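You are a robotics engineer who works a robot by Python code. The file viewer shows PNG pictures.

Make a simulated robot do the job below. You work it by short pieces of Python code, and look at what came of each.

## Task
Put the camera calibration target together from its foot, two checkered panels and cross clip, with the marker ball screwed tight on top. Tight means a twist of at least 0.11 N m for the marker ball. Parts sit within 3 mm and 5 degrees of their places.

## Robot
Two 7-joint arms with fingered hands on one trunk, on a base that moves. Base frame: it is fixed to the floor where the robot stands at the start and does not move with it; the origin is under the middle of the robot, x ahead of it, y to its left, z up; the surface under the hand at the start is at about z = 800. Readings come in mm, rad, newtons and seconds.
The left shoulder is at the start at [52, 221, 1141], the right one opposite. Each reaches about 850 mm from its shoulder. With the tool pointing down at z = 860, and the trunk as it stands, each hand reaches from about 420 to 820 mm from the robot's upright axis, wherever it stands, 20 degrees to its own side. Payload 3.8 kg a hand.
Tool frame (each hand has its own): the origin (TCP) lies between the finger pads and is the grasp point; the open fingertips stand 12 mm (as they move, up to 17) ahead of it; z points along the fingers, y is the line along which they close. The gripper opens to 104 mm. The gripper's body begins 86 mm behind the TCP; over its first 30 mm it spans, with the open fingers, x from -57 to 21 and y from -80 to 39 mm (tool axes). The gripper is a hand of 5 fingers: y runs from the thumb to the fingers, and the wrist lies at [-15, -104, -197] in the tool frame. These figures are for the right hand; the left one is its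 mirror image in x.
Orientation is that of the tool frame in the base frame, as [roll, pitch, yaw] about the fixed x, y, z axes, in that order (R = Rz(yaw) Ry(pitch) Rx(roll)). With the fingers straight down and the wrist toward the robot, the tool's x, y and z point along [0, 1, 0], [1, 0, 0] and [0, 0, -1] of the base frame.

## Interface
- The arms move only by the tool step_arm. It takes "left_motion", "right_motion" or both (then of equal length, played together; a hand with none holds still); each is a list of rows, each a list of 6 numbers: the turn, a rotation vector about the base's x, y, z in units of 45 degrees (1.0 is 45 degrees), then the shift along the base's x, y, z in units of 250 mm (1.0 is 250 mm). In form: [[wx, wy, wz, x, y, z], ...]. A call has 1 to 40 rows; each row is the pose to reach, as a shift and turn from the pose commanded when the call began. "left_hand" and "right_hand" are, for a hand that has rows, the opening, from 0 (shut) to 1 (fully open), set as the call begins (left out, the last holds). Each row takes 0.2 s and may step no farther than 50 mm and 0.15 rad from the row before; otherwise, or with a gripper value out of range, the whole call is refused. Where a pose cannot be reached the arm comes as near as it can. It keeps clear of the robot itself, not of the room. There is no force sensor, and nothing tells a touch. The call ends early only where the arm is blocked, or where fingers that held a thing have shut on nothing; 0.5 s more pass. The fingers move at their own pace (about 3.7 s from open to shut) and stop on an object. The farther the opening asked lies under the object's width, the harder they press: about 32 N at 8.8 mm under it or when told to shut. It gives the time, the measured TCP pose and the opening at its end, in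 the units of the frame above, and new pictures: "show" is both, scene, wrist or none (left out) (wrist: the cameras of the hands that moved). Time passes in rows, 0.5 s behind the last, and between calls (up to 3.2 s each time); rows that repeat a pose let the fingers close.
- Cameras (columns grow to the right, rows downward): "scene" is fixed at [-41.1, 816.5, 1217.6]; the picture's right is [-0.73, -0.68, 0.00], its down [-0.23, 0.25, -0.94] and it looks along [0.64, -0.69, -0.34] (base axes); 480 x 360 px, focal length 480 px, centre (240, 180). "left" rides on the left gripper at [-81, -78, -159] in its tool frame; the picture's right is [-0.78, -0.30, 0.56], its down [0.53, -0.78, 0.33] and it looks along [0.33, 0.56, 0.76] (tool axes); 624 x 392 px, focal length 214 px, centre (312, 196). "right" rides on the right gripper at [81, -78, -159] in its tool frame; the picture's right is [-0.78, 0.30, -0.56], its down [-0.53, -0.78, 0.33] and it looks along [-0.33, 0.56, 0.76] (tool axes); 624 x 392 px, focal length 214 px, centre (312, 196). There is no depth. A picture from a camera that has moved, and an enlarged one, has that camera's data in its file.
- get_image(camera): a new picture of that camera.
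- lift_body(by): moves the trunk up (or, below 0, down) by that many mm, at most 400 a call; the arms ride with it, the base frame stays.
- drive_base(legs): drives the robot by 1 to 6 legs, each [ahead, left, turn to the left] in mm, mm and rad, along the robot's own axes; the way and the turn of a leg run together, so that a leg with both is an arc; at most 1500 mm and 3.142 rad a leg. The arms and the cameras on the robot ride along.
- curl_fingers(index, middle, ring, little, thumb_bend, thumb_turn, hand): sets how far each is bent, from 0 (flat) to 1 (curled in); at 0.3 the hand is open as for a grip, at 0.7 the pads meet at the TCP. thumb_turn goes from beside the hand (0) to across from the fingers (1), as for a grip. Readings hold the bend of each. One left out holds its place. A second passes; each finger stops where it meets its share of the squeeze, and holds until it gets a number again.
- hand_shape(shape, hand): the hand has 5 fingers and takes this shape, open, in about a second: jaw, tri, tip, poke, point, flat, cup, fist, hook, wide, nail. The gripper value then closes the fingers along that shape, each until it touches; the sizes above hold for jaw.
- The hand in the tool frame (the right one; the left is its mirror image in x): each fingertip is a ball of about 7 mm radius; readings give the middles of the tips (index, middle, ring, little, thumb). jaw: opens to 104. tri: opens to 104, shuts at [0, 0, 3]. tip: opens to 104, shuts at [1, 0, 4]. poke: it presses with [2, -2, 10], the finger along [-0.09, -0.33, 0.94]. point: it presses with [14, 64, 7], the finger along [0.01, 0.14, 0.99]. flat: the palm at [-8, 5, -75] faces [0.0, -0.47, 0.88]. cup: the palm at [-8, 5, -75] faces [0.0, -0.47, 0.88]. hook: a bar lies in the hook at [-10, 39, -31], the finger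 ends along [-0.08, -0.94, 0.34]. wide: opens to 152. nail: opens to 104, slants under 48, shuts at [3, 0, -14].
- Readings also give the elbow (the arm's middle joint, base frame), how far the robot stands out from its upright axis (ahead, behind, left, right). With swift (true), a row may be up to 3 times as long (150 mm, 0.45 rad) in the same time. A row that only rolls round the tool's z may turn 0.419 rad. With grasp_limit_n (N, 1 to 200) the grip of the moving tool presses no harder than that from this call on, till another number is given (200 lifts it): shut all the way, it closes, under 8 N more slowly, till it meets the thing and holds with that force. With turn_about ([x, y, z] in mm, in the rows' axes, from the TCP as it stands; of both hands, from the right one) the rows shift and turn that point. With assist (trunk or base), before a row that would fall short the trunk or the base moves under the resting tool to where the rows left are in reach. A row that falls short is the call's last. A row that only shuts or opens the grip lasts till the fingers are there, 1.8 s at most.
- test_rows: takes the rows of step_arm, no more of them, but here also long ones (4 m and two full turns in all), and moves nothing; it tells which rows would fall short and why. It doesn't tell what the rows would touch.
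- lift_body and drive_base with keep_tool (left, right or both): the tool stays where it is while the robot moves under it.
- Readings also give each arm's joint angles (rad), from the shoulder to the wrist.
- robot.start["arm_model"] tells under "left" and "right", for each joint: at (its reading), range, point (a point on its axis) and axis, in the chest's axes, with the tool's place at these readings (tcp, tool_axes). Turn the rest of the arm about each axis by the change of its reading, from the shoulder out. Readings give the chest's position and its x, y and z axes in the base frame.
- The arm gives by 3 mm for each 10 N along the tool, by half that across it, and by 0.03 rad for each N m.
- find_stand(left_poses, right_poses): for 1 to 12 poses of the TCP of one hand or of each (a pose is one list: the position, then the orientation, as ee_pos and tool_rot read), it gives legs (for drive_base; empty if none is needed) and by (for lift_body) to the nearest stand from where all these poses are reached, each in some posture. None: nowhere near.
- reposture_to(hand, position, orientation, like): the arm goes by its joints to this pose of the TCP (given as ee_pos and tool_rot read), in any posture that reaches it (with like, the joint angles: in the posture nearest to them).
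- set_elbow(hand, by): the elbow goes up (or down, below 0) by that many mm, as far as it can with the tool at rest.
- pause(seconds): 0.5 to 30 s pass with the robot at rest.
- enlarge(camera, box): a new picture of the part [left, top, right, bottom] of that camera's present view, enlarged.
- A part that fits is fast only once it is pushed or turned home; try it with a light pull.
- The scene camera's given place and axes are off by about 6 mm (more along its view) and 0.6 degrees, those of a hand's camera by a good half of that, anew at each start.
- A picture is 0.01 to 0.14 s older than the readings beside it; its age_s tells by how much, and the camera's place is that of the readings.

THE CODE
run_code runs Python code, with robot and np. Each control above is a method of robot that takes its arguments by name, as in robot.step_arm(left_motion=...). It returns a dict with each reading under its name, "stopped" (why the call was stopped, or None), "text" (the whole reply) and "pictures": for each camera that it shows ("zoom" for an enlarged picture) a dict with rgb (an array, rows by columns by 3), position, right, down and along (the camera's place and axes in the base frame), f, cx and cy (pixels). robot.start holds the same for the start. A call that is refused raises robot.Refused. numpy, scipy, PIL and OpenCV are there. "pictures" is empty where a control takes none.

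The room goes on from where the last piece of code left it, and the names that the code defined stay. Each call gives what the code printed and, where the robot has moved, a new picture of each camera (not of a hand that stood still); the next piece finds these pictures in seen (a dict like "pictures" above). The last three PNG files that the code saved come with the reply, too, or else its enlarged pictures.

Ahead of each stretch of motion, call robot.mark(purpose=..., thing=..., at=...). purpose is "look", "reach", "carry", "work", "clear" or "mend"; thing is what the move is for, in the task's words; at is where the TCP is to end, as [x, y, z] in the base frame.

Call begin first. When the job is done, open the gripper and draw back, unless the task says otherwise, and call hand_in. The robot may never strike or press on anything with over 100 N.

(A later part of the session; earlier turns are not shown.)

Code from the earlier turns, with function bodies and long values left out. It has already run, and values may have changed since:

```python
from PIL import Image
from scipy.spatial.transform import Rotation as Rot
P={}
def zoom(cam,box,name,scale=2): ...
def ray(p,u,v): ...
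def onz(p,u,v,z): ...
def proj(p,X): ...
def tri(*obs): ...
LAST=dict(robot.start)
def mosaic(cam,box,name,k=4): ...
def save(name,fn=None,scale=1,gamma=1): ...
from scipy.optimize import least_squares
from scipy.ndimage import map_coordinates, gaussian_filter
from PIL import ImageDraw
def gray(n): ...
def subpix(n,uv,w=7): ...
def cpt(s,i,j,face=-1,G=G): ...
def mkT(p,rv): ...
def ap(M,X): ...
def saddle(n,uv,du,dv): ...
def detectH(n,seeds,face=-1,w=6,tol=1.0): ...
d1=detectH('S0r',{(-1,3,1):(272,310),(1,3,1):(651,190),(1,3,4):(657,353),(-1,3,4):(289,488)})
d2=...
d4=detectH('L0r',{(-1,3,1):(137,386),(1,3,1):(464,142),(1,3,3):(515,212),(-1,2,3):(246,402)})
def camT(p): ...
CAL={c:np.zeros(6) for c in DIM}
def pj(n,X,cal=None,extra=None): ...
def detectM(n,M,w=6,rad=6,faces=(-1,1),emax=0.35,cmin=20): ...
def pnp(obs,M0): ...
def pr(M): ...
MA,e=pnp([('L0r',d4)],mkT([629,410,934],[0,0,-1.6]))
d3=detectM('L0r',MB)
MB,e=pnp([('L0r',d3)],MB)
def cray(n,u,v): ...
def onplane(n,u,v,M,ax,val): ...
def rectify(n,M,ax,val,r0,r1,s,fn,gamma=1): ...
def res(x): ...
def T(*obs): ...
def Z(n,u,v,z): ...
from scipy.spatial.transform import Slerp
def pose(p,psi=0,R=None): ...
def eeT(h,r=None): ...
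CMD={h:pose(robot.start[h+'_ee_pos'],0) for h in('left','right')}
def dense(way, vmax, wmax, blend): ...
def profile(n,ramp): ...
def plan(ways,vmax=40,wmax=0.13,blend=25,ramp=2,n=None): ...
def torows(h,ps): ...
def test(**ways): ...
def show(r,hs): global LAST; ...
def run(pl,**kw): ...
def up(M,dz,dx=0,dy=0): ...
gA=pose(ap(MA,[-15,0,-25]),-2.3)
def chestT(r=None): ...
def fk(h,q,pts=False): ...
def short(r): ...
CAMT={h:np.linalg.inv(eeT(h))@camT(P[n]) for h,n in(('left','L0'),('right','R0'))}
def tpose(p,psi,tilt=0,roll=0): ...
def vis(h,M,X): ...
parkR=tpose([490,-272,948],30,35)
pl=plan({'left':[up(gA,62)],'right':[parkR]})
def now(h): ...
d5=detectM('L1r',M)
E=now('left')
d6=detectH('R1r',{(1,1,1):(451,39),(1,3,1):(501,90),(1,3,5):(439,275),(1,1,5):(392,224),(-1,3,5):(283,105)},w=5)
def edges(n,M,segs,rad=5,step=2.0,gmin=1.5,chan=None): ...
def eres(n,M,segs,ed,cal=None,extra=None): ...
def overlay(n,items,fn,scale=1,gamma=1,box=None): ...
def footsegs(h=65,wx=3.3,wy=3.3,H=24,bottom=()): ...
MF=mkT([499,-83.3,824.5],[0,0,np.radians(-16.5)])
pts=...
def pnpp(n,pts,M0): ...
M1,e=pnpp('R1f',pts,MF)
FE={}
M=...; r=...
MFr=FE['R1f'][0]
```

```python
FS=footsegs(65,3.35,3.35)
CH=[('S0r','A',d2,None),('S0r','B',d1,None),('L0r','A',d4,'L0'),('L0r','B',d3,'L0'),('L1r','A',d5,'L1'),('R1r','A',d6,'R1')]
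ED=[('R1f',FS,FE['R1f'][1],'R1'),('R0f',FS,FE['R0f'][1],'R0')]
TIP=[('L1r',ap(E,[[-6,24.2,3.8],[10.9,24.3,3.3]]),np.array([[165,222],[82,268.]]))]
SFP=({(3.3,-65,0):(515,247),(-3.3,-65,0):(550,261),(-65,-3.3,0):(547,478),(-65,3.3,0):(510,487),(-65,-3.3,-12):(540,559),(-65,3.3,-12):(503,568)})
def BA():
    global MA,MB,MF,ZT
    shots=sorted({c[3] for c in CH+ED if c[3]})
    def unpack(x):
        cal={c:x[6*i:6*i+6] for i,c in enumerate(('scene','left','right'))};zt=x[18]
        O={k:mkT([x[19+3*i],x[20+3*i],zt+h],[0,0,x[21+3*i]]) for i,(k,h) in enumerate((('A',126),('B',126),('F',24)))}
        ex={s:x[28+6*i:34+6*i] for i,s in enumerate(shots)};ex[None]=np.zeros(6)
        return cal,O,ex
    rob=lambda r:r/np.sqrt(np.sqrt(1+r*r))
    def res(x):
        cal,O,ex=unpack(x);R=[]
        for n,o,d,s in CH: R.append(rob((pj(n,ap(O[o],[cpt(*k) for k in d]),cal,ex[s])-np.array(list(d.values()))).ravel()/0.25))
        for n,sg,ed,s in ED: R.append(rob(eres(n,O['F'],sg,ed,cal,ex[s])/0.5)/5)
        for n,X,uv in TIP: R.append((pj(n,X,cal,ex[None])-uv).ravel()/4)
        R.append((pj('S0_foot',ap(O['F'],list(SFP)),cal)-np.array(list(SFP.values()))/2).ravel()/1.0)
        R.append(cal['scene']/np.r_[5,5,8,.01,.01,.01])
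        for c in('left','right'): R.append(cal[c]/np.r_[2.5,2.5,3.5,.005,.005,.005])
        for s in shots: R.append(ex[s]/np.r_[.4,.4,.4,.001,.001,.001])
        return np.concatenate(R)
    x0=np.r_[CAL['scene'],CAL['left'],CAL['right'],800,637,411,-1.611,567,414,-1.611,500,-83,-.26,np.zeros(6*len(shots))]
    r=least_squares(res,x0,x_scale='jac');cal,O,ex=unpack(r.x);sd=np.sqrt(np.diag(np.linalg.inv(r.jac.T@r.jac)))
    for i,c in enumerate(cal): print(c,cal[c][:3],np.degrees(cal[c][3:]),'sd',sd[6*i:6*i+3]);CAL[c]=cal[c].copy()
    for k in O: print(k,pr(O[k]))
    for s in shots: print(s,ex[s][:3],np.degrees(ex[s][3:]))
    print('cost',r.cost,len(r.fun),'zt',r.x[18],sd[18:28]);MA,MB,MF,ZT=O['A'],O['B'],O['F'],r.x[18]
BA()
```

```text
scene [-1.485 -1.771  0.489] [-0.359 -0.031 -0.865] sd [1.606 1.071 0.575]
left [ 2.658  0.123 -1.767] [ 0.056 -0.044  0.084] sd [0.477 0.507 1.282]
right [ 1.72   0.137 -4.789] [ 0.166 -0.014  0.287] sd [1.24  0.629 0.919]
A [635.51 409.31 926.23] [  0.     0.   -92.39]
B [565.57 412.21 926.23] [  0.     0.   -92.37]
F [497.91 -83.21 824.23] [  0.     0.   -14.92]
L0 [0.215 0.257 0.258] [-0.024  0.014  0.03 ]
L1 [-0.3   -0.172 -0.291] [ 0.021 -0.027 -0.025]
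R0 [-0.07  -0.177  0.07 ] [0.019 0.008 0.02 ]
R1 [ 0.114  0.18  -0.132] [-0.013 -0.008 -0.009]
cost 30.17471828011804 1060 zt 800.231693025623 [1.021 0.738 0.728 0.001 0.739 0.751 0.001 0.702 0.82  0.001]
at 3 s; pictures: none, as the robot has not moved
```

```python
gA=pose(ap(MA,[-15,0,-25]),-2.39)
robot.mark(purpose='reach',thing='checkered panel with the slot on top',at=gA[:3,3].round(1).tolist())
r=run(plan({'left':[gA]},vmax=25))
r=run({'left':[gA]},left_hand=0.0)
print(r['left_fingertips'],r['left_bend'])
```

```text
rows 4 t 3.9 stopped None
left [636.1 424.2 902.6] [179.97   0.17  87.78] err [-0.04 -0.09  1.37] [-0.17 -0.03  0.17] w 35.1 
  q [0.885, 0.752, -0.232, 1.293, 0.813, -1.306, -0.063] elbow [219.4, 417.3, 1000.1]
rows 1 t 6.0 stopped None
left [636.5 424.  902.2] [-179.91    0.     87.2 ] err [ 0.36 -0.29  0.97] [ 0.    0.09 -0.41] w 0.0 
  q [0.887, 0.75, -0.234, 1.292, 0.817, -1.306, -0.073] elbow [219.3, 418.0, 998.8]
[[-5.6, 5.3, 4.0], [11.2, 5.7, 2.6], [27.9, 6.4, 1.0], [42.4, 5.2, -12.0], [0.3, -8.7, 2.6]] [0.7, 0.71, 0.7, 0.71, 0.68, 1.0]
at 6 s; pictures: scene, left
```

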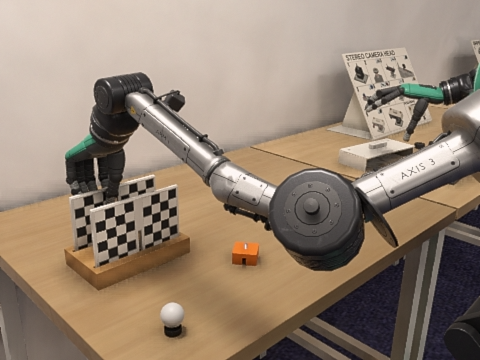

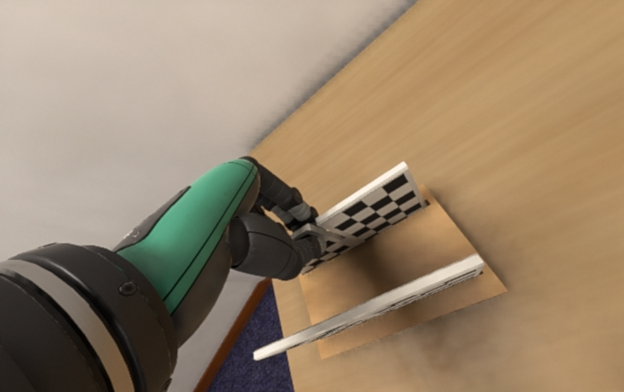

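```python
def fitp(n,M0,rad=10,label=''):
    d=detectM(n,M0,rad=rad)
    if len(d)<4: print(label,n,'few',len(d));return M0,d
    M,e=pnp([(n,d)],M0)
    for _ in range(2):
        d=detectM(n,M,rad=4);M,e=pnp([(n,d)],M)
    d={k:v for k,v in d.items() if np.linalg.norm(pj(n,ap(M,cpt(*k)))-v)<0.8};M,e=pnp([(n,d)],M)
    print(label,n,len(d),pr(M),round(e,3));return M,d
mosaic('left',[275,150,440,285],'L2r',6);mosaic('scene',[60,150,195,292],'S2r',6);mosaic('right',[20,0,124,80],'R2r',6)
E=now('left');print(pr(E))
M,d=fitp('L2r',MA);fitp('S2r',MA);fitp('R2r',MA);fitp('S2r',MB)
print('in hand',pr(np.linalg.inv(E)@M))
save('L2r');save('S2r')
```

```text
[636.17 421.83 901.83] [-179.87   -0.09   87.22]
 L2r few 2
 S2r 9 [632.3  409.36 926.18] [  1.75  -0.04 -92.43] 0.081
 R2r 15 [628.09 393.43 927.78] [  1.75   0.07 -92.15] 0.072
 S2r 30 [565.59 412.2  926.22] [  0.01  -0.01 -92.38] 0.106
in hand [-12.5   -0.1  -24.42] [-179.87    0.1   179.61]
at 6 s; pictures: L2r.png, S2r.png
```

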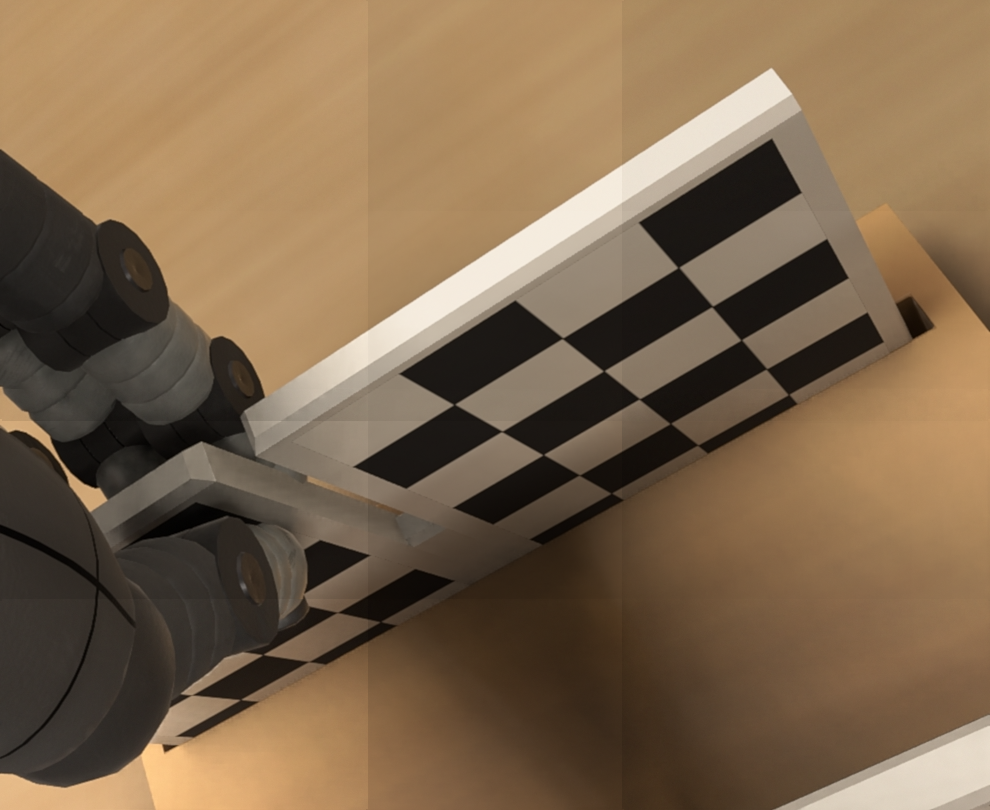

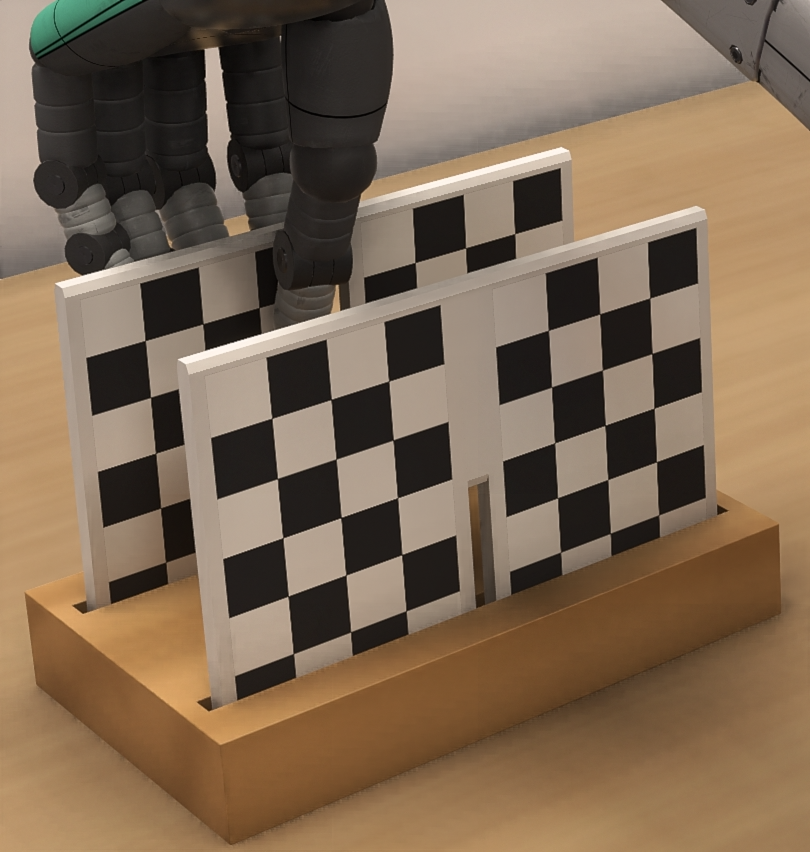

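```python
def shiftinit(n,M,R=40):
    g=gaussian_filter(gray(n),1.5);cp=ap(np.linalg.inv(M),P[n]['position']);face=1 if cp[1]>0 else -1
    X=[];sg=[]
    for s in(-1,1):
        for i in(1,2,3):
            for j in range(1,6):
                for a,b in((1,1),(-1,-1),(1,-1),(-1,1)):
                    for d in (2.5,6):
                        X.append(cpt(s,i,j,face)+[a*d,0,b*d]);sg.append(a*b*(-1)**(i+j))
    uv=pj(n,ap(M,X))-.5;sg=np.array(sg);best=(0,0,0);lg=np.log(g+5)
    for du in range(-R,R+1,2):
        for dv in range(-R,R+1,2):
            v=abs(sg@map_coordinates(lg,[uv[:,1]+dv,uv[:,0]+du],order=1,mode='nearest'))
            if v>best[0]: best=(v,du,dv)
    C=camT(P[n]);dep=(ap(M,[0,0,-55])-C[:3,3])@C[:3,2];N=M.copy();N[:3,3]+=(C[:3,0]*best[1]+C[:3,1]*best[2])*dep/P[n]['f']
    return N
Ms,_=fitp('S2r',MA)
M,d=fitp('L2r',shiftinit('L2r',Ms));fitp('R2r',shiftinit('R2r',Ms,20))
HA=np.linalg.inv(E)@M;print('in hand',pr(HA),'true hand',pr(Ms@np.linalg.inv(HA)))
```

```text
S2r 9 [632.3  409.36 926.18] [  1.75  -0.04 -92.43] 0.081
 L2r 19 [631.86 407.07 926.95] [  1.72  -0.   -92.43] 0.05
 R2r 21 [628.7  410.34 927.82] [  1.74   0.07 -92.15] 0.072
in hand [-14.92  -3.64 -25.13] [-178.15    0.1   179.65] true hand [636.62 424.11 901.06] [-179.9    -0.06   87.21]
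at 6 s; pictures: none, as the robot has not moved
```

```python
robot.mark(purpose='carry',thing='checkered panel with the slot on top',at=[502,-69,907])
r=run(plan({'left':[up(gA,50)]},vmax=14))
print(r['left_fingertips'])
mosaic('left',[275,150,440,285],'L3r',6);mosaic('scene',[60,130,195,292],'S3r',6)
E=now('left');M,d=fitp('L3r',shiftinit('L3r',E@HA));HA=np.linalg.inv(E)@M;print('in hand',pr(HA));fitp('S3r',MB)
save('L3r');save('S3r')
```

```text
rows 6 t 7.7 stopped None
left [635.9 424.7 951.8] [-179.85    0.17   87.78] err [-0.24  0.41  0.57] [-0.17  0.16  0.17] w 0.0 
  q [0.984, 0.761, -0.237, 1.304, 0.817, -1.407, -0.052] elbow [233.0, 418.8, 1017.7]
[[-6.2, 6.5, 5.2], [11.6, 5.5, 2.4], [27.8, 2.3, 0.5], [42.0, 1.7, -13.1], [-0.8, -7.5, 1.7]]
 L3r few 2
in hand [-16.66 -10.34 -19.48] [-178.15    0.1   179.65]
 S3r 30 [565.6  412.2  926.21] [  0.01  -0.01 -92.38] 0.105
at 8 s; pictures: scene, left, L3r.png, S3r.png
```

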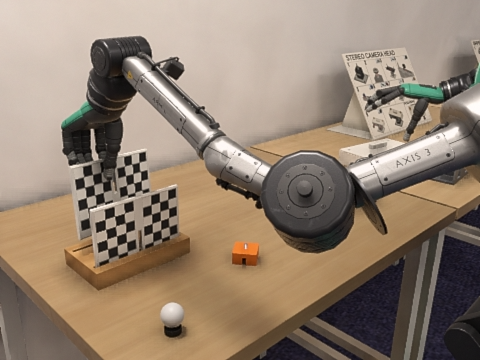

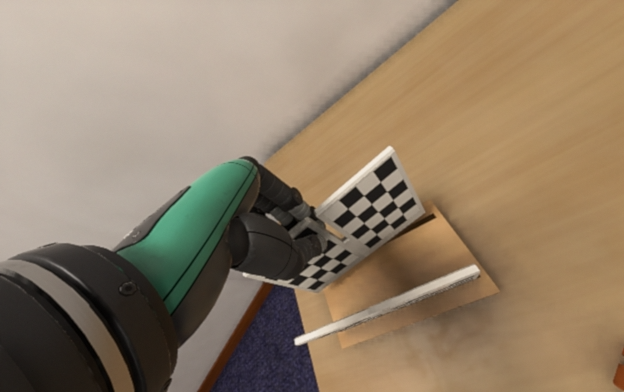

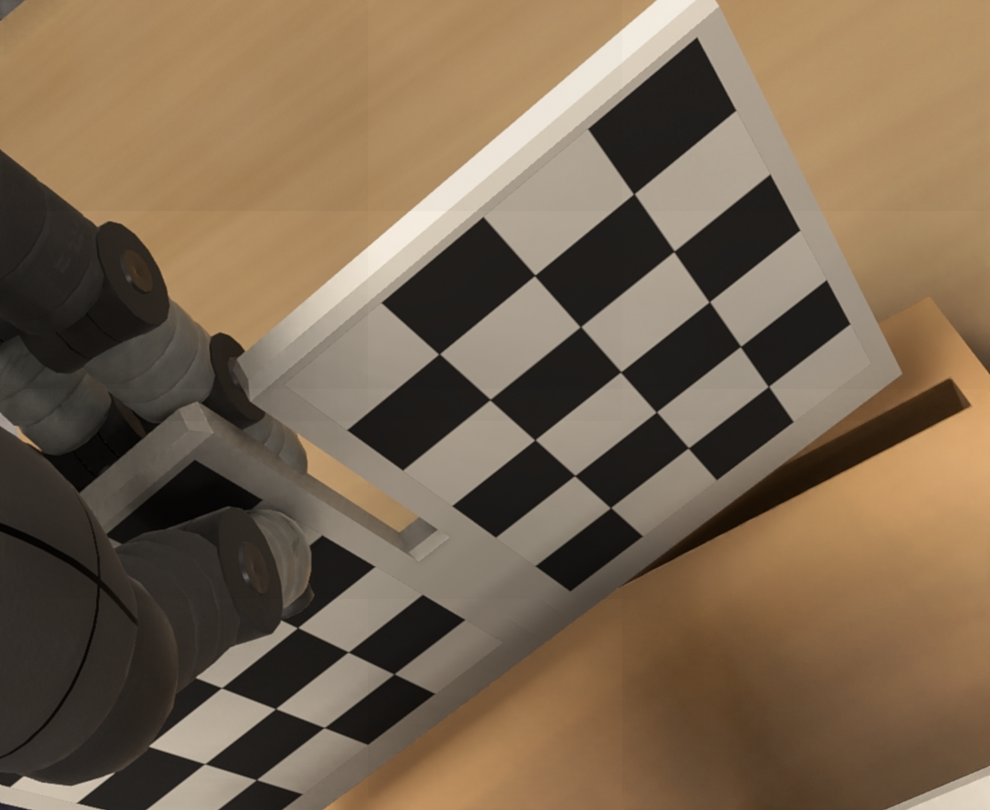

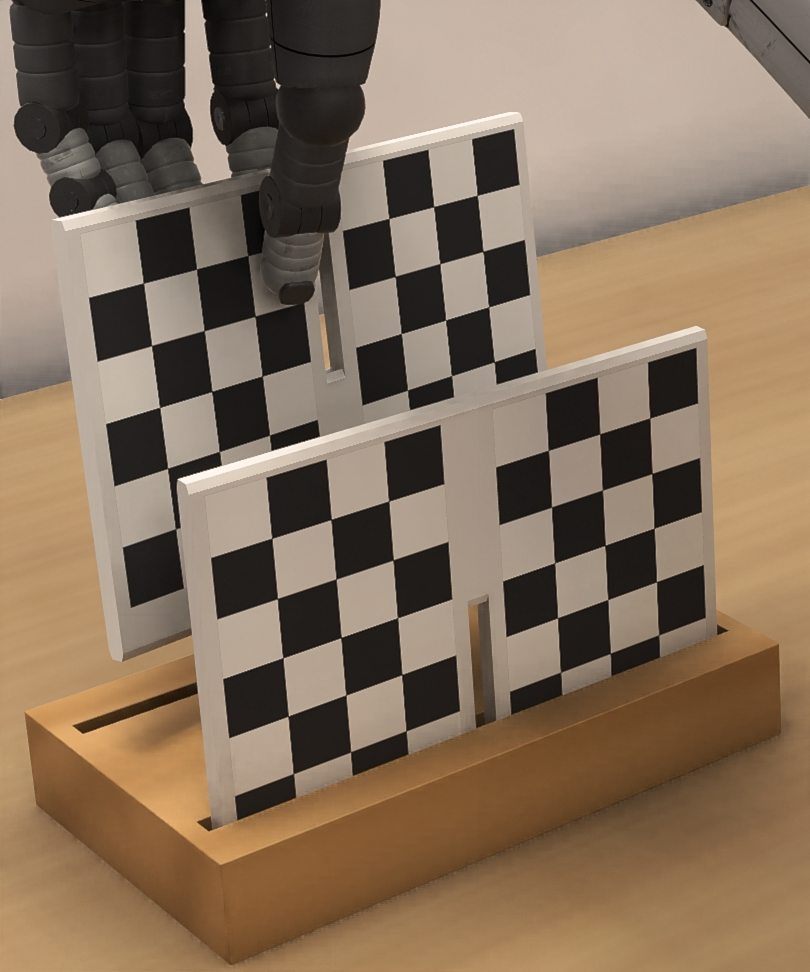

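```python
NROW=6
def seed(n,seeds,M0,face=-1):
    return pnpp(n,{tuple(cpt(*k,face)):v for k,v in seeds.items()},M0)[0]
M,d=fitp('L3r',seed('L3r',{(1,1,1):(440,354),(1,3,1):(635,193),(1,3,5):(769,387),(1,1,5):(611,508),(-1,3,3):(221,688),(-1,1,5):(395,674)},M))
HA=np.linalg.inv(E)@M;print('in hand',pr(HA))
Ms,d=fitp('S3r',shiftinit('S3r',CMD['left']@HA,14));print('true hand',pr(Ms@np.linalg.inv(HA)),pr(CMD['left']))
print(onplane('S3r',121,655,Ms,1,-3),onplane('S3r',121,661,Ms,0,-80),onplane('S3r',114,659,Ms,0,-80),onplane('L3r',901,373,M,1,-3))
rectify('S3r',Ms,0,-80,(-15,15),(-130,-100),25,'a')
```

```text
L3r 22 [639.29 408.71 975.  ] [ -6.62   3.13 -82.04] 0.035
in hand [-16.18   3.93 -24.03] [173.5   -3.02 169.87]
 S3r 20 [639.46 408.24 974.77] [ -6.55   3.03 -82.14] 0.142
true hand [636.16 424.56 950.75] [-179.95    0.     87.73] [636.14 424.29 951.23] [180.     0.    87.61]
[ -80.923   -3.    -117.439] [ -80.      -1.269 -119.771] [ -80.       1.727 -119.76 ] [  79.661   -3.    -116.405]
at 8 s; pictures: a.png
```

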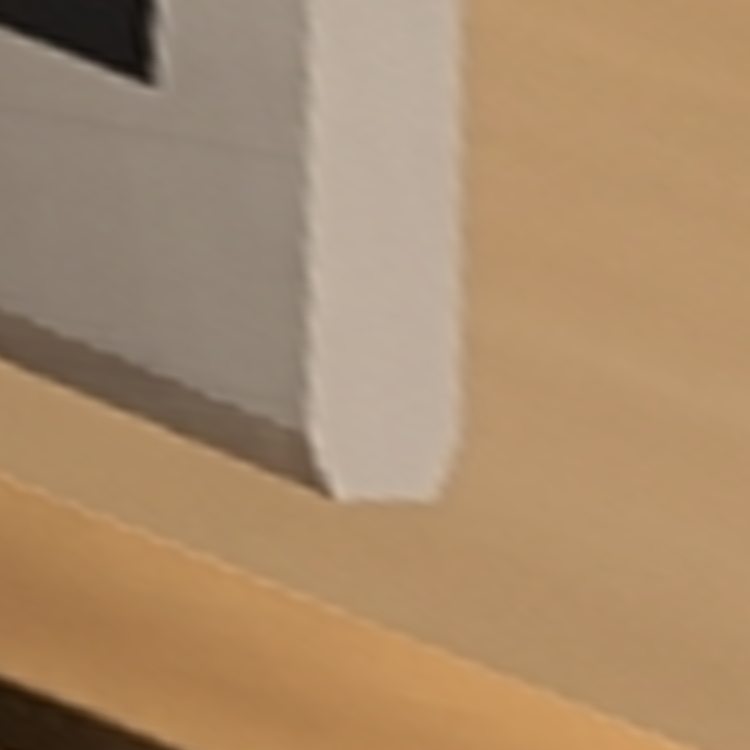

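```python
inv=np.linalg.inv
def mix(A,B,t,p=None):
    R=Slerp([0,1],Rot.from_matrix([A[:3,:3],B[:3,:3]]))(t).as_matrix()
    return pose(A[:3,3]*(1-t)+B[:3,3]*t if p is None else p,R=R)
FA=mkT([0,0,108],[0,0,-np.pi/2])
tA=MF@FA@inv(HA);print(pr(tA))
pl=plan({'left':[mix(CMD['left'],tA,0.35,[622,255,965]),up(tA,45,10,30),up(tA,24)]},vmax=36,blend=50,ramp=3)
print(short(test(**pl)))
robot.mark(purpose='carry',thing='checkered panel with the slot on top',at=tA[:3,3].round(1).tolist())
r=run(pl);print(r['left_fingertips'])
```

```text
[503.6  -68.86 907.41] [173.07   1.82  64.66]
[]
rows 18 t 11.8 stopped None
left [504.2 -68.9 931.6] [172.98   1.95  64.74] err [ 0.6  -0.04  0.19] [-0.16 -0.02  0.08] w 0.0 
  q [0.944, 0.22, -0.878, 1.911, 0.403, -1.531, 0.637] elbow [275.6, 261.7, 950.9]
[[-6.2, 6.5, 5.2], [11.6, 5.5, 2.4], [25.7, 2.3, -0.7], [41.8, 0.5, -12.7], [-0.8, -7.5, 1.7]]
at 12 s; pictures: scene, left
```

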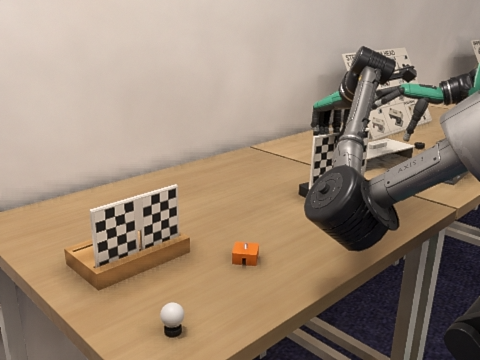

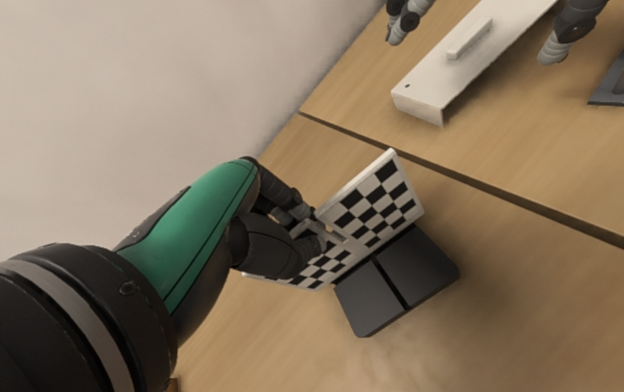

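```python
def fite(n,M0,segs,rads=(8,4,2),label='',chan=None,gmin=1.0,prior=None):
    M=M0
    for rad in rads:
        ed=edges(n,M,segs,rad,chan=chan,gmin=gmin)
        def res(x):
            N=M@mkT(x[:3],x[3:6]);r=eres(n,N,segs,ed);r=r/np.sqrt(np.sqrt(1+(r/.3)**2))
            if prior is None: return r
            D=inv(M0)@N;return np.r_[r,np.r_[D[:3,3],Rot.from_matrix(D[:3,:3]).as_rotvec()]/prior]
        r=least_squares(res,np.zeros(6),x_scale=[1,1,1,.01,.01,.01]);M=M@mkT(r.x[:3],r.x[3:])
    print(label,n,len(ed),pr(M),'med',np.median(abs(r.fun)).round(3));return M,ed
def anchor(n,Mmeas,Mtrue):
    # corrects the picture's camera pose so that the thing measured at Mmeas lies at Mtrue
    p=P[n];c=CAL[p['cam']];C0=camT(p)@mkT(c[:3],c[3:]);C=C0 if p.get('dx') is None else C0@mkT(p['dx'][:3],p['dx'][3:])
    setcam(n,Mtrue@inv(Mmeas)@C)
def setcam(n,C):
    p=P[n];c=CAL[p['cam']];D=inv(camT(p)@mkT(c[:3],c[3:]))@C;p['dx']=np.r_[D[:3,3],Rot.from_matrix(D[:3,:3]).as_rotvec()]
def getcam(n):
    p=P[n];c=CAL[p['cam']];C=camT(p)@mkT(c[:3],c[3:]);return C if p.get('dx') is None else C@mkT(p['dx'][:3],p['dx'][3:])
def mount(h): return CAMT[h]@mkT(CAL[h][:3],CAL[h][3:])
def handof(n): return getcam(n)@inv(mount(P[n]['cam']))
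FSR=footsegs(65,3.35,3.35,bottom=('-x','-y'))
M,_=fite('R1f',MF,FSR);anchor('R1f',M,MF);CR=getcam('R1f')
def Lshot(n,box): mosaic('left',box,n,6);setcam(n,CMD['left']@mount('left'))
def Rshot(n,box): mosaic('right',box,n,6);setcam(n,CR)
Lshot('L4',[275,140,470,345]);Rshot('R4',[50,70,260,260])
M,d=fitp('L4',shiftinit('L4',CMD['left']@HA,12));HA=inv(CMD['left'])@M;print('in hand',pr(HA))
Mr,d=fitp('R4',shiftinit('R4',M,16));print('rel R',pr(inv(MF@FA)@Mr))
near=[s for s in FSR if s[0][0]<0 and s[1][0]<0]
Mf,_=fite('L4',MF,[s for s in near if s[0][2]==0],(12,5,2),prior=np.r_[3,3,3,.003,.003,.003]);print('rel L',pr(inv(Mf@FA)@M))
overlay('L4',[(Mf,FSR,'red')],'a',1,.6);overlay('R4',[(MF,FSR,'red')],'b',1,.6)
```

```text
R1f 524 [498.17 -82.81 824.2 ] [ -0.06   0.04 -14.95] med 0.184
 L4 22 [497.18 -82.5  955.97] [   0.91    0.12 -105.6 ] 0.036
in hand [-15.85   2.94 -23.9 ] [174.37  -3.06 170.55]
 R4 24 [495.67 -82.97 958.25] [   0.69    0.46 -105.43] 0.048
rel R [ 0.35 -2.23 26.02] [ 0.69  0.46 -0.51]
 L4 204 [498.22 -83.29 823.43] [  0.07   0.3  -14.99] med 0.271
rel L [-0.65 -1.9  24.54] [ 1.21  0.05 -0.61]
at 12 s; pictures: a.png, b.png
```

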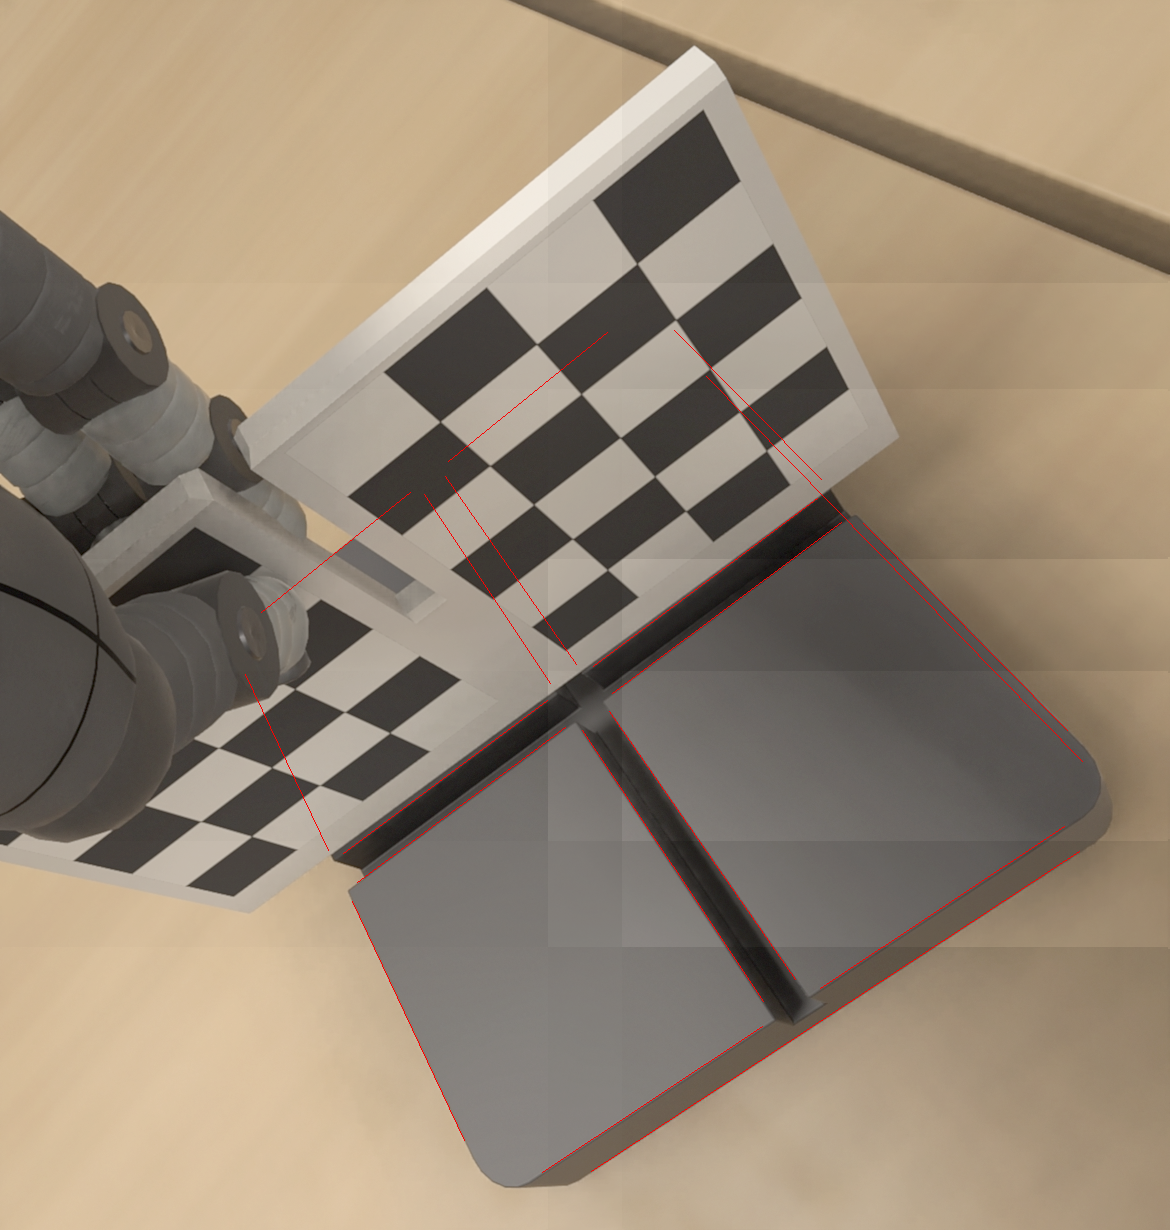

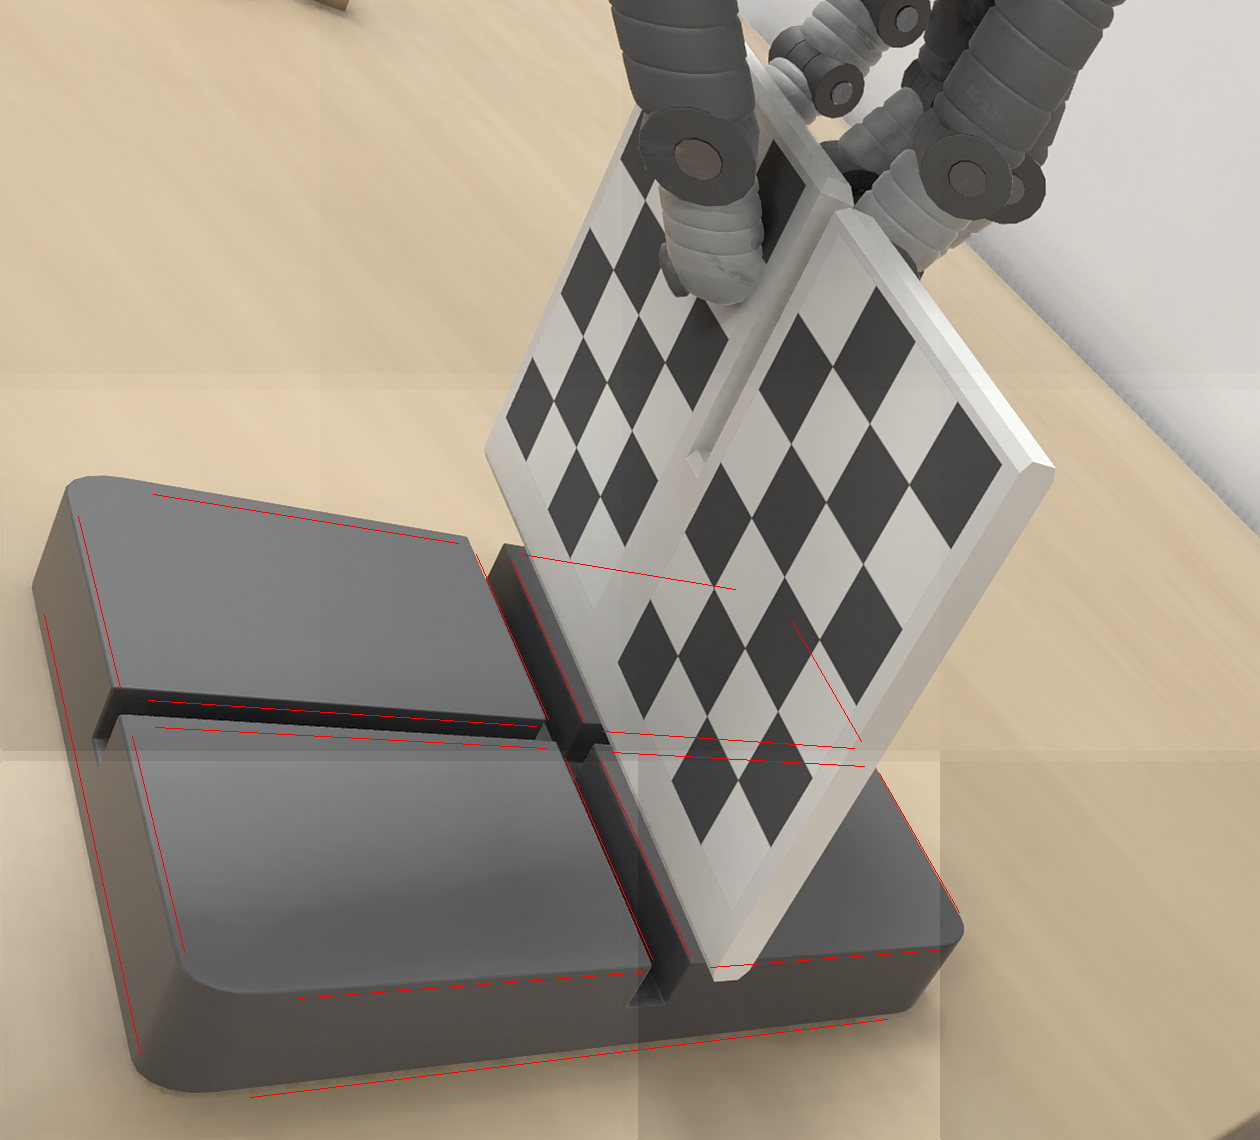

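```python
def split(segs,L=8):
    out=[]
    for a,b in segs:
        a=np.array(a,float);b=np.array(b,float);m=max(1,int(round(np.linalg.norm(b-a)/L)))
        out+=[(a+(b-a)*i/m,a+(b-a)*(i+1)/m) for i in range(m)]
    return out
def hidden(n,X,boxes):
    o=getcam(n)[:3,3]
    for M,lo,hi in boxes:
        a=ap(inv(M),o);d=ap(inv(M),X)-a;d[abs(d)<1e-9]=1e-9
        t0=(np.array(lo)-a)/d;t1=(np.array(hi)-a)/d;tn=np.minimum(t0,t1).max();tf=np.maximum(t0,t1).min()
        if tn<tf and tn<1 and tf>0: return True
    return False
PB=lambda M,m=1.5:(M,[-80-m,-3-m,-120-m],[80+m,3+m,m])
def visible(n,M,segs,boxes): return [s for s in split(segs) if not any(hidden(n,ap(M,x),boxes) for x in s)]
def eshift(n,M,segs,R=20):
    g=np.log(gray(n)+10);gx=gaussian_filter(g,2,order=(0,1));gy=gaussian_filter(g,2,order=(1,0))
    S=np.array(split(segs,3));A=pj(n,ap(M,S[:,0]));B=pj(n,ap(M,S[:,1]));uv=(A+B)/2-.5;t=B-A;t/=np.linalg.norm(t,axis=1)[:,None];best=(0,0,0)
    for du in range(-R,R+1):
        for dv in range(-R,R+1):
            c=[uv[:,1]+dv,uv[:,0]+du];v=np.sqrt(abs(map_coordinates(gy,c,order=1)*t[:,0]-map_coordinates(gx,c,order=1)*t[:,1])).sum()
            if v>best[0]: best=(v,du,dv)
    C=getcam(n);dep=(M[:3,3]-C[:3,3])@C[:3,2];N=M.copy();N[:3,3]+=(C[:3,0]*best[1]+C[:3,1]*best[2])*dep/P[n]['f'];return N
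def anchorR(n,boxes):
    global CR
    sg=visible(n,MF,FSR,boxes);M,_=fite(n,eshift(n,MF,sg,14),sg,(8,5,3,2),'foot');anchor(n,M,MF);CR=getcam(n);return sg
sg=anchorR('R4',[PB(Mr,3)]);Mr,d=fitp('R4',shiftinit('R4',M,16))
def rel(M,Tg,lab=''):
    D=inv(Tg)@M;print(lab,'top',pr(D),'bottom',ap(D,[[-65,0,-120],[0,0,-120],[65,0,-120]]).round(2).tolist())
rel(Mr,MF@FA,'R');rel(M,Mf@FA,'L');rel(M,MF@FA,'Lcmd')
overlay('R4',[(MF,sg,'red')],'b',1,.6)
```

```text
foot R4 327 [496.7  -82.19 825.9 ] [  0.31   0.42 -14.84] med 0.214
 R4 24 [496.12 -83.05 956.58] [   1.11    0.15 -105.5 ] 0.048
R top [ 0.31 -1.77 24.34] [ 1.11  0.15 -0.58] bottom [[-64.99, 1.22, -95.46], [0.01, 0.57, -95.63], [65.01, -0.09, -95.81]]
L top [-0.65 -1.9  24.54] [ 1.21  0.05 -0.61] bottom [[-65.73, 1.32, -95.38], [-0.73, 0.64, -95.44], [64.26, -0.05, -95.5]]
Lcmd top [-0.49 -0.89 23.74] [ 0.91  0.12 -0.68] bottom [[-65.71, 1.78, -96.11], [-0.72, 1.02, -96.24], [64.28, 0.25, -96.38]]
at 12 s; pictures: b.png
```

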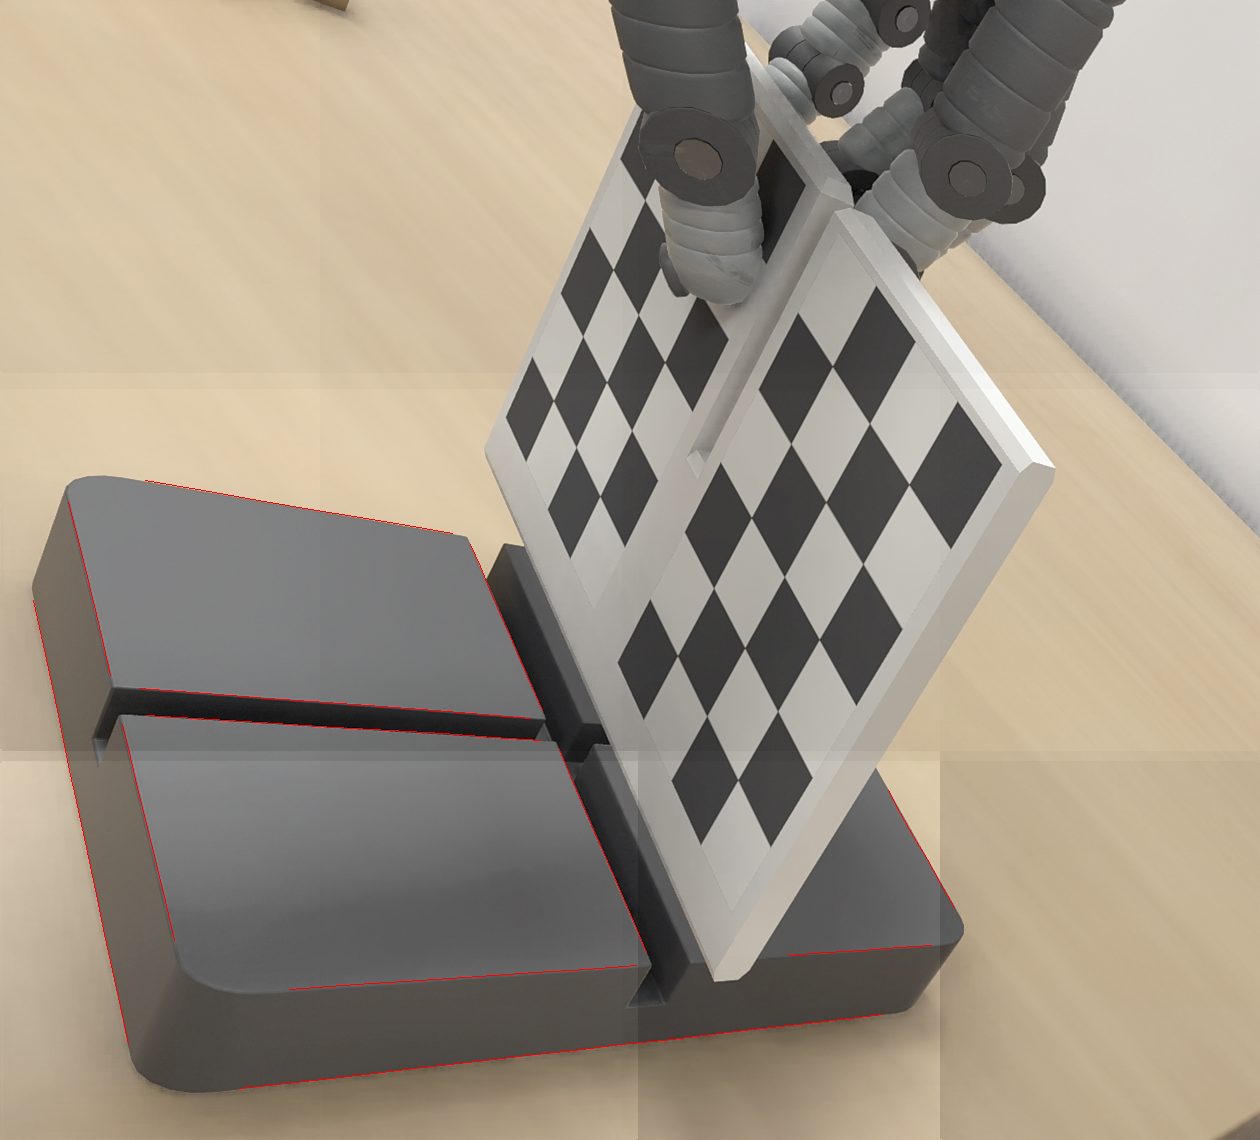

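```python
FSL=footsegs(65,3.35,3.35,bottom=('-x',))
sg=visible('L4',MF,FSL,[PB(M,1)])
Mf,ed=fite('L4',eshift('L4',MF,sg,10),sg,(6,4,2,2),gmin=.5);rel(M,Mf@FA,'L')
rectify('L4',Mf,2,0,(-75,10),(-75,75),8,'a',.6)
rectify('R4',MF,2,0,(-75,75),(-75,75),8,'b',.6)
for f,w in(('a',85),('b',150)):
    im=Image.open(f+'.png');dr=ImageDraw.Draw(im)
    for v in(-65,-3.3,3.3,65):
        for k in range(0,1200,40):
            dr.line([((v+75)*8-.5,k),((v+75)*8-.5,k+12)],fill='red');dr.line([(k,(75-v)*8-.5),(k+12,(75-v)*8-.5)],fill='red')
    im.save(f+'.png')
```

```text
L4 246 [498.2  -83.32 823.43] [  0.03   0.44 -15.02] med 0.166
L top [-0.6  -2.22 24.53] [ 1.35  0.09 -0.57] bottom [[-65.76, 1.26, -95.34], [-0.76, 0.61, -95.44], [64.24, -0.04, -95.54]]
at 12 s; pictures: a.png, b.png
```

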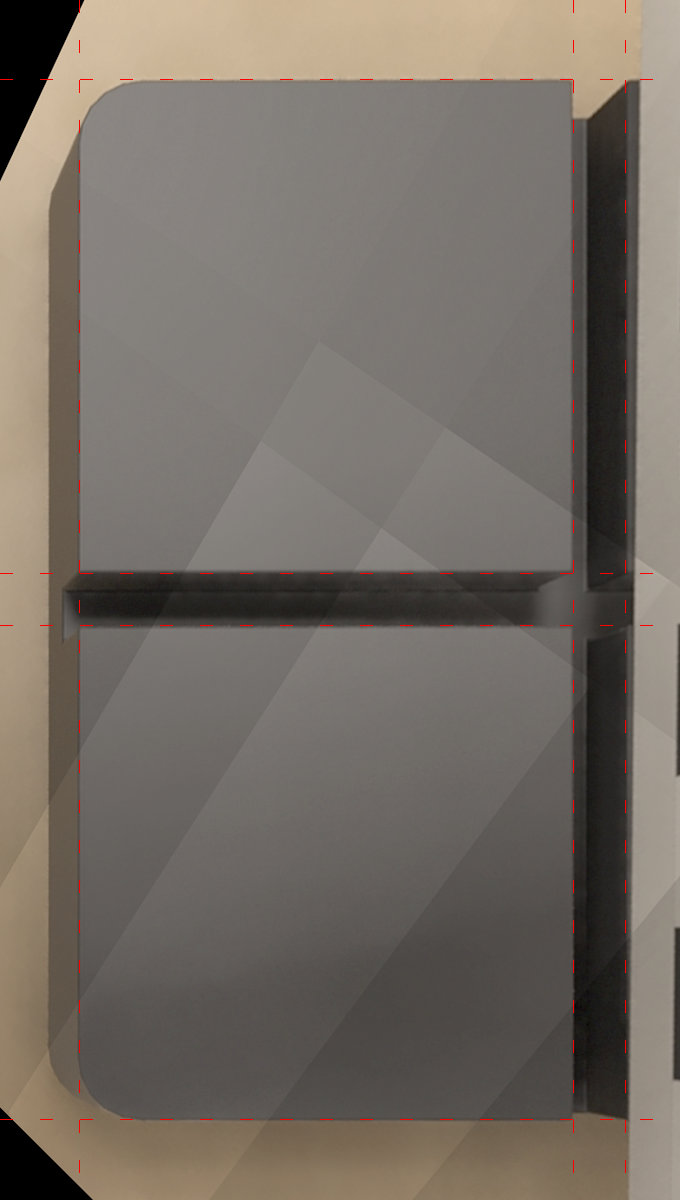

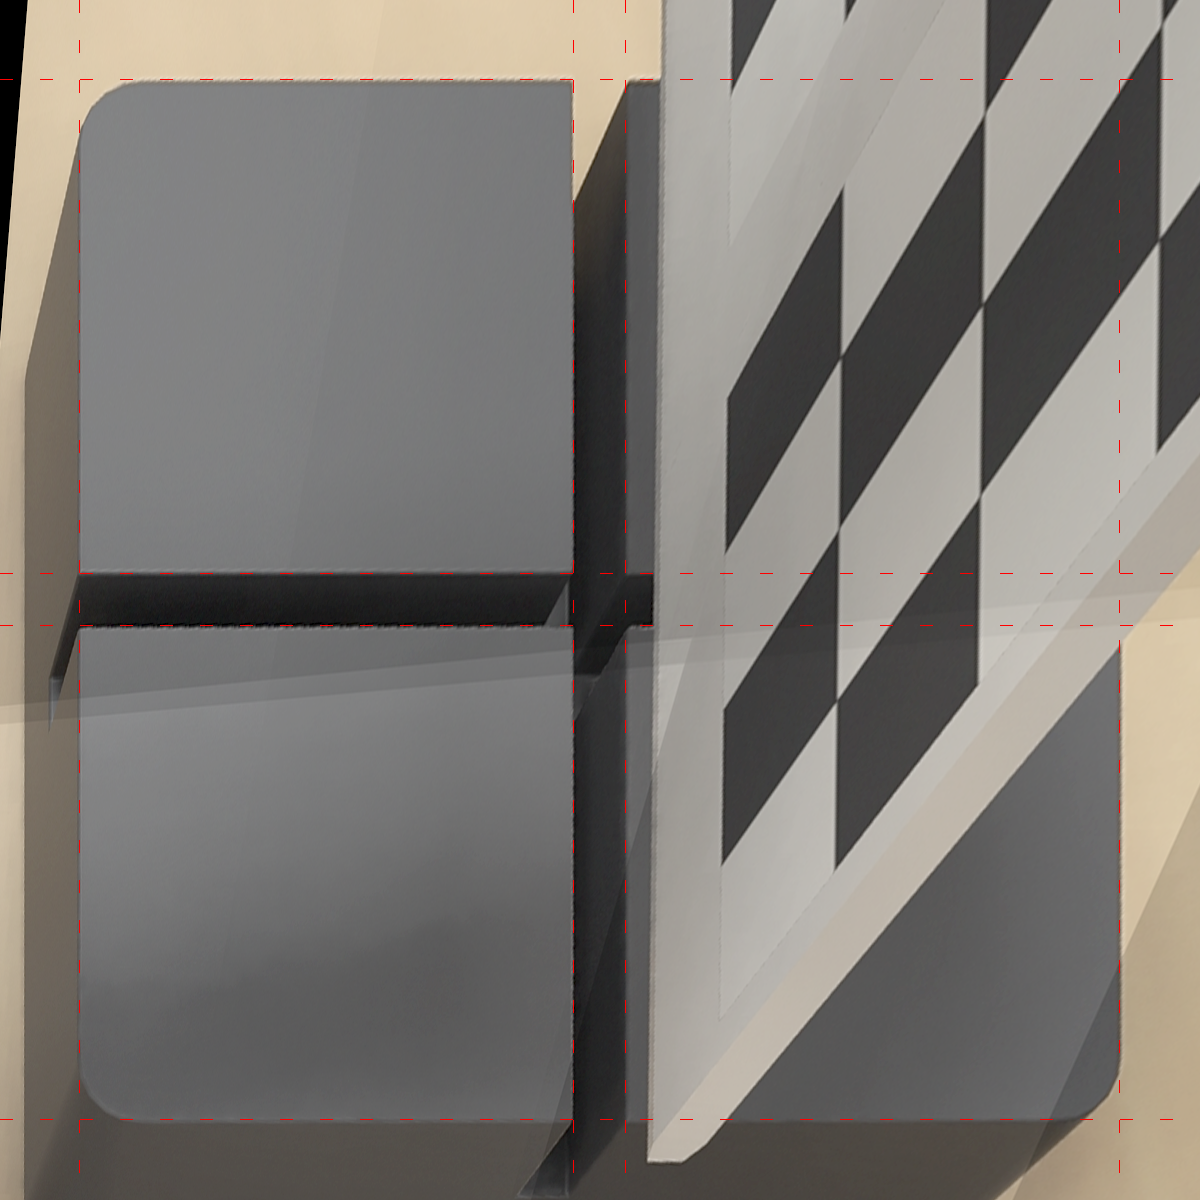

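```python
Mest=mix(MF@inv(Mf)@M,Mr,0.3);HAe=inv(CMD['left'])@Mest
tA=MF@FA@inv(HAe);print(pr(tA))
robot.mark(purpose='carry',thing='checkered panel with the slot on top',at=tA[:3,3].round(1).tolist())
r=run({'left':[up(tA,d) for d in(21,18,15,13,11,9,6.5,4,2,0.5)]})
def meas(tag,Hh,Tg,others=(),lbox=[275,140,470,350]):
    Lshot('L'+tag,lbox);Rshot('R'+tag,[50,50,270,260])
    M,d=fitp('L'+tag,shiftinit('L'+tag,CMD['left']@Hh,16));print('in hand',pr(inv(CMD['left'])@M))
    anchorR('R'+tag,[PB(M,3)]+[PB(o) for o in others])
    Mr,d=fitp('R'+tag,shiftinit('R'+tag,M,16));rel(Mr,MF@Tg,'R');rel(M,MF@Tg,'Lcmd')
    return M,Mr
M,Mr=meas('5',HA,FA)
sg=visible('L5',MF,FSL,[PB(M,1)]);Mf,ed=fite('L5',eshift('L5',MF,sg,10),sg,(6,4,2,2),gmin=.5,prior=np.r_[3,3,3,.002,.002,.003]);rel(M,Mf@FA,'L')
save('R5',gamma=.6)
```

```text
[504.84 -69.54 906.83] [174.31   2.14  65.28]
rows 10 t 14.4 stopped None
left [505.8 -69.9 907.6] [174.29   2.23  65.15] err [ 0.96 -0.36  0.27] [-0.09  0.02 -0.14] w 0.0 
  q [0.915, 0.22, -0.894, 1.878, 0.389, -1.494, 0.639] elbow [264.9, 262.4, 944.5]
 L5 22 [500.1  -84.25 932.51] [  -1.84   -0.01 -104.68] 0.047
in hand [-16.27   4.28 -24.28] [172.93  -3.08 170.21]
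foot R5 236 [497.62 -83.44 825.03] [ -0.04  -0.01 -14.95] med 0.191
 R5 24 [499.82 -85.59 932.91] [  -1.55    0.05 -104.78] 0.065
R top [1.81 2.45 0.68] [-1.55  0.05  0.14] bottom [[-63.29, -0.96, -119.22], [1.71, -0.8, -119.28], [66.71, -0.64, -119.34]]
Lcmd top [0.44 2.38 0.27] [-1.84 -0.01  0.24] bottom [[-64.52, -1.74, -119.67], [0.48, -1.46, -119.66], [65.48, -1.19, -119.65]]
 L5 194 [497.27 -82.48 824.07] [ -0.08   0.12 -14.92] med 0.268
L top [1.14 2.96 0.44] [-1.71  0.08  0.24] bottom [[-64.01, -0.91, -119.42], [0.99, -0.63, -119.51], [65.99, -0.35, -119.59]]
at 14 s; pictures: scene, left, R5.png
```

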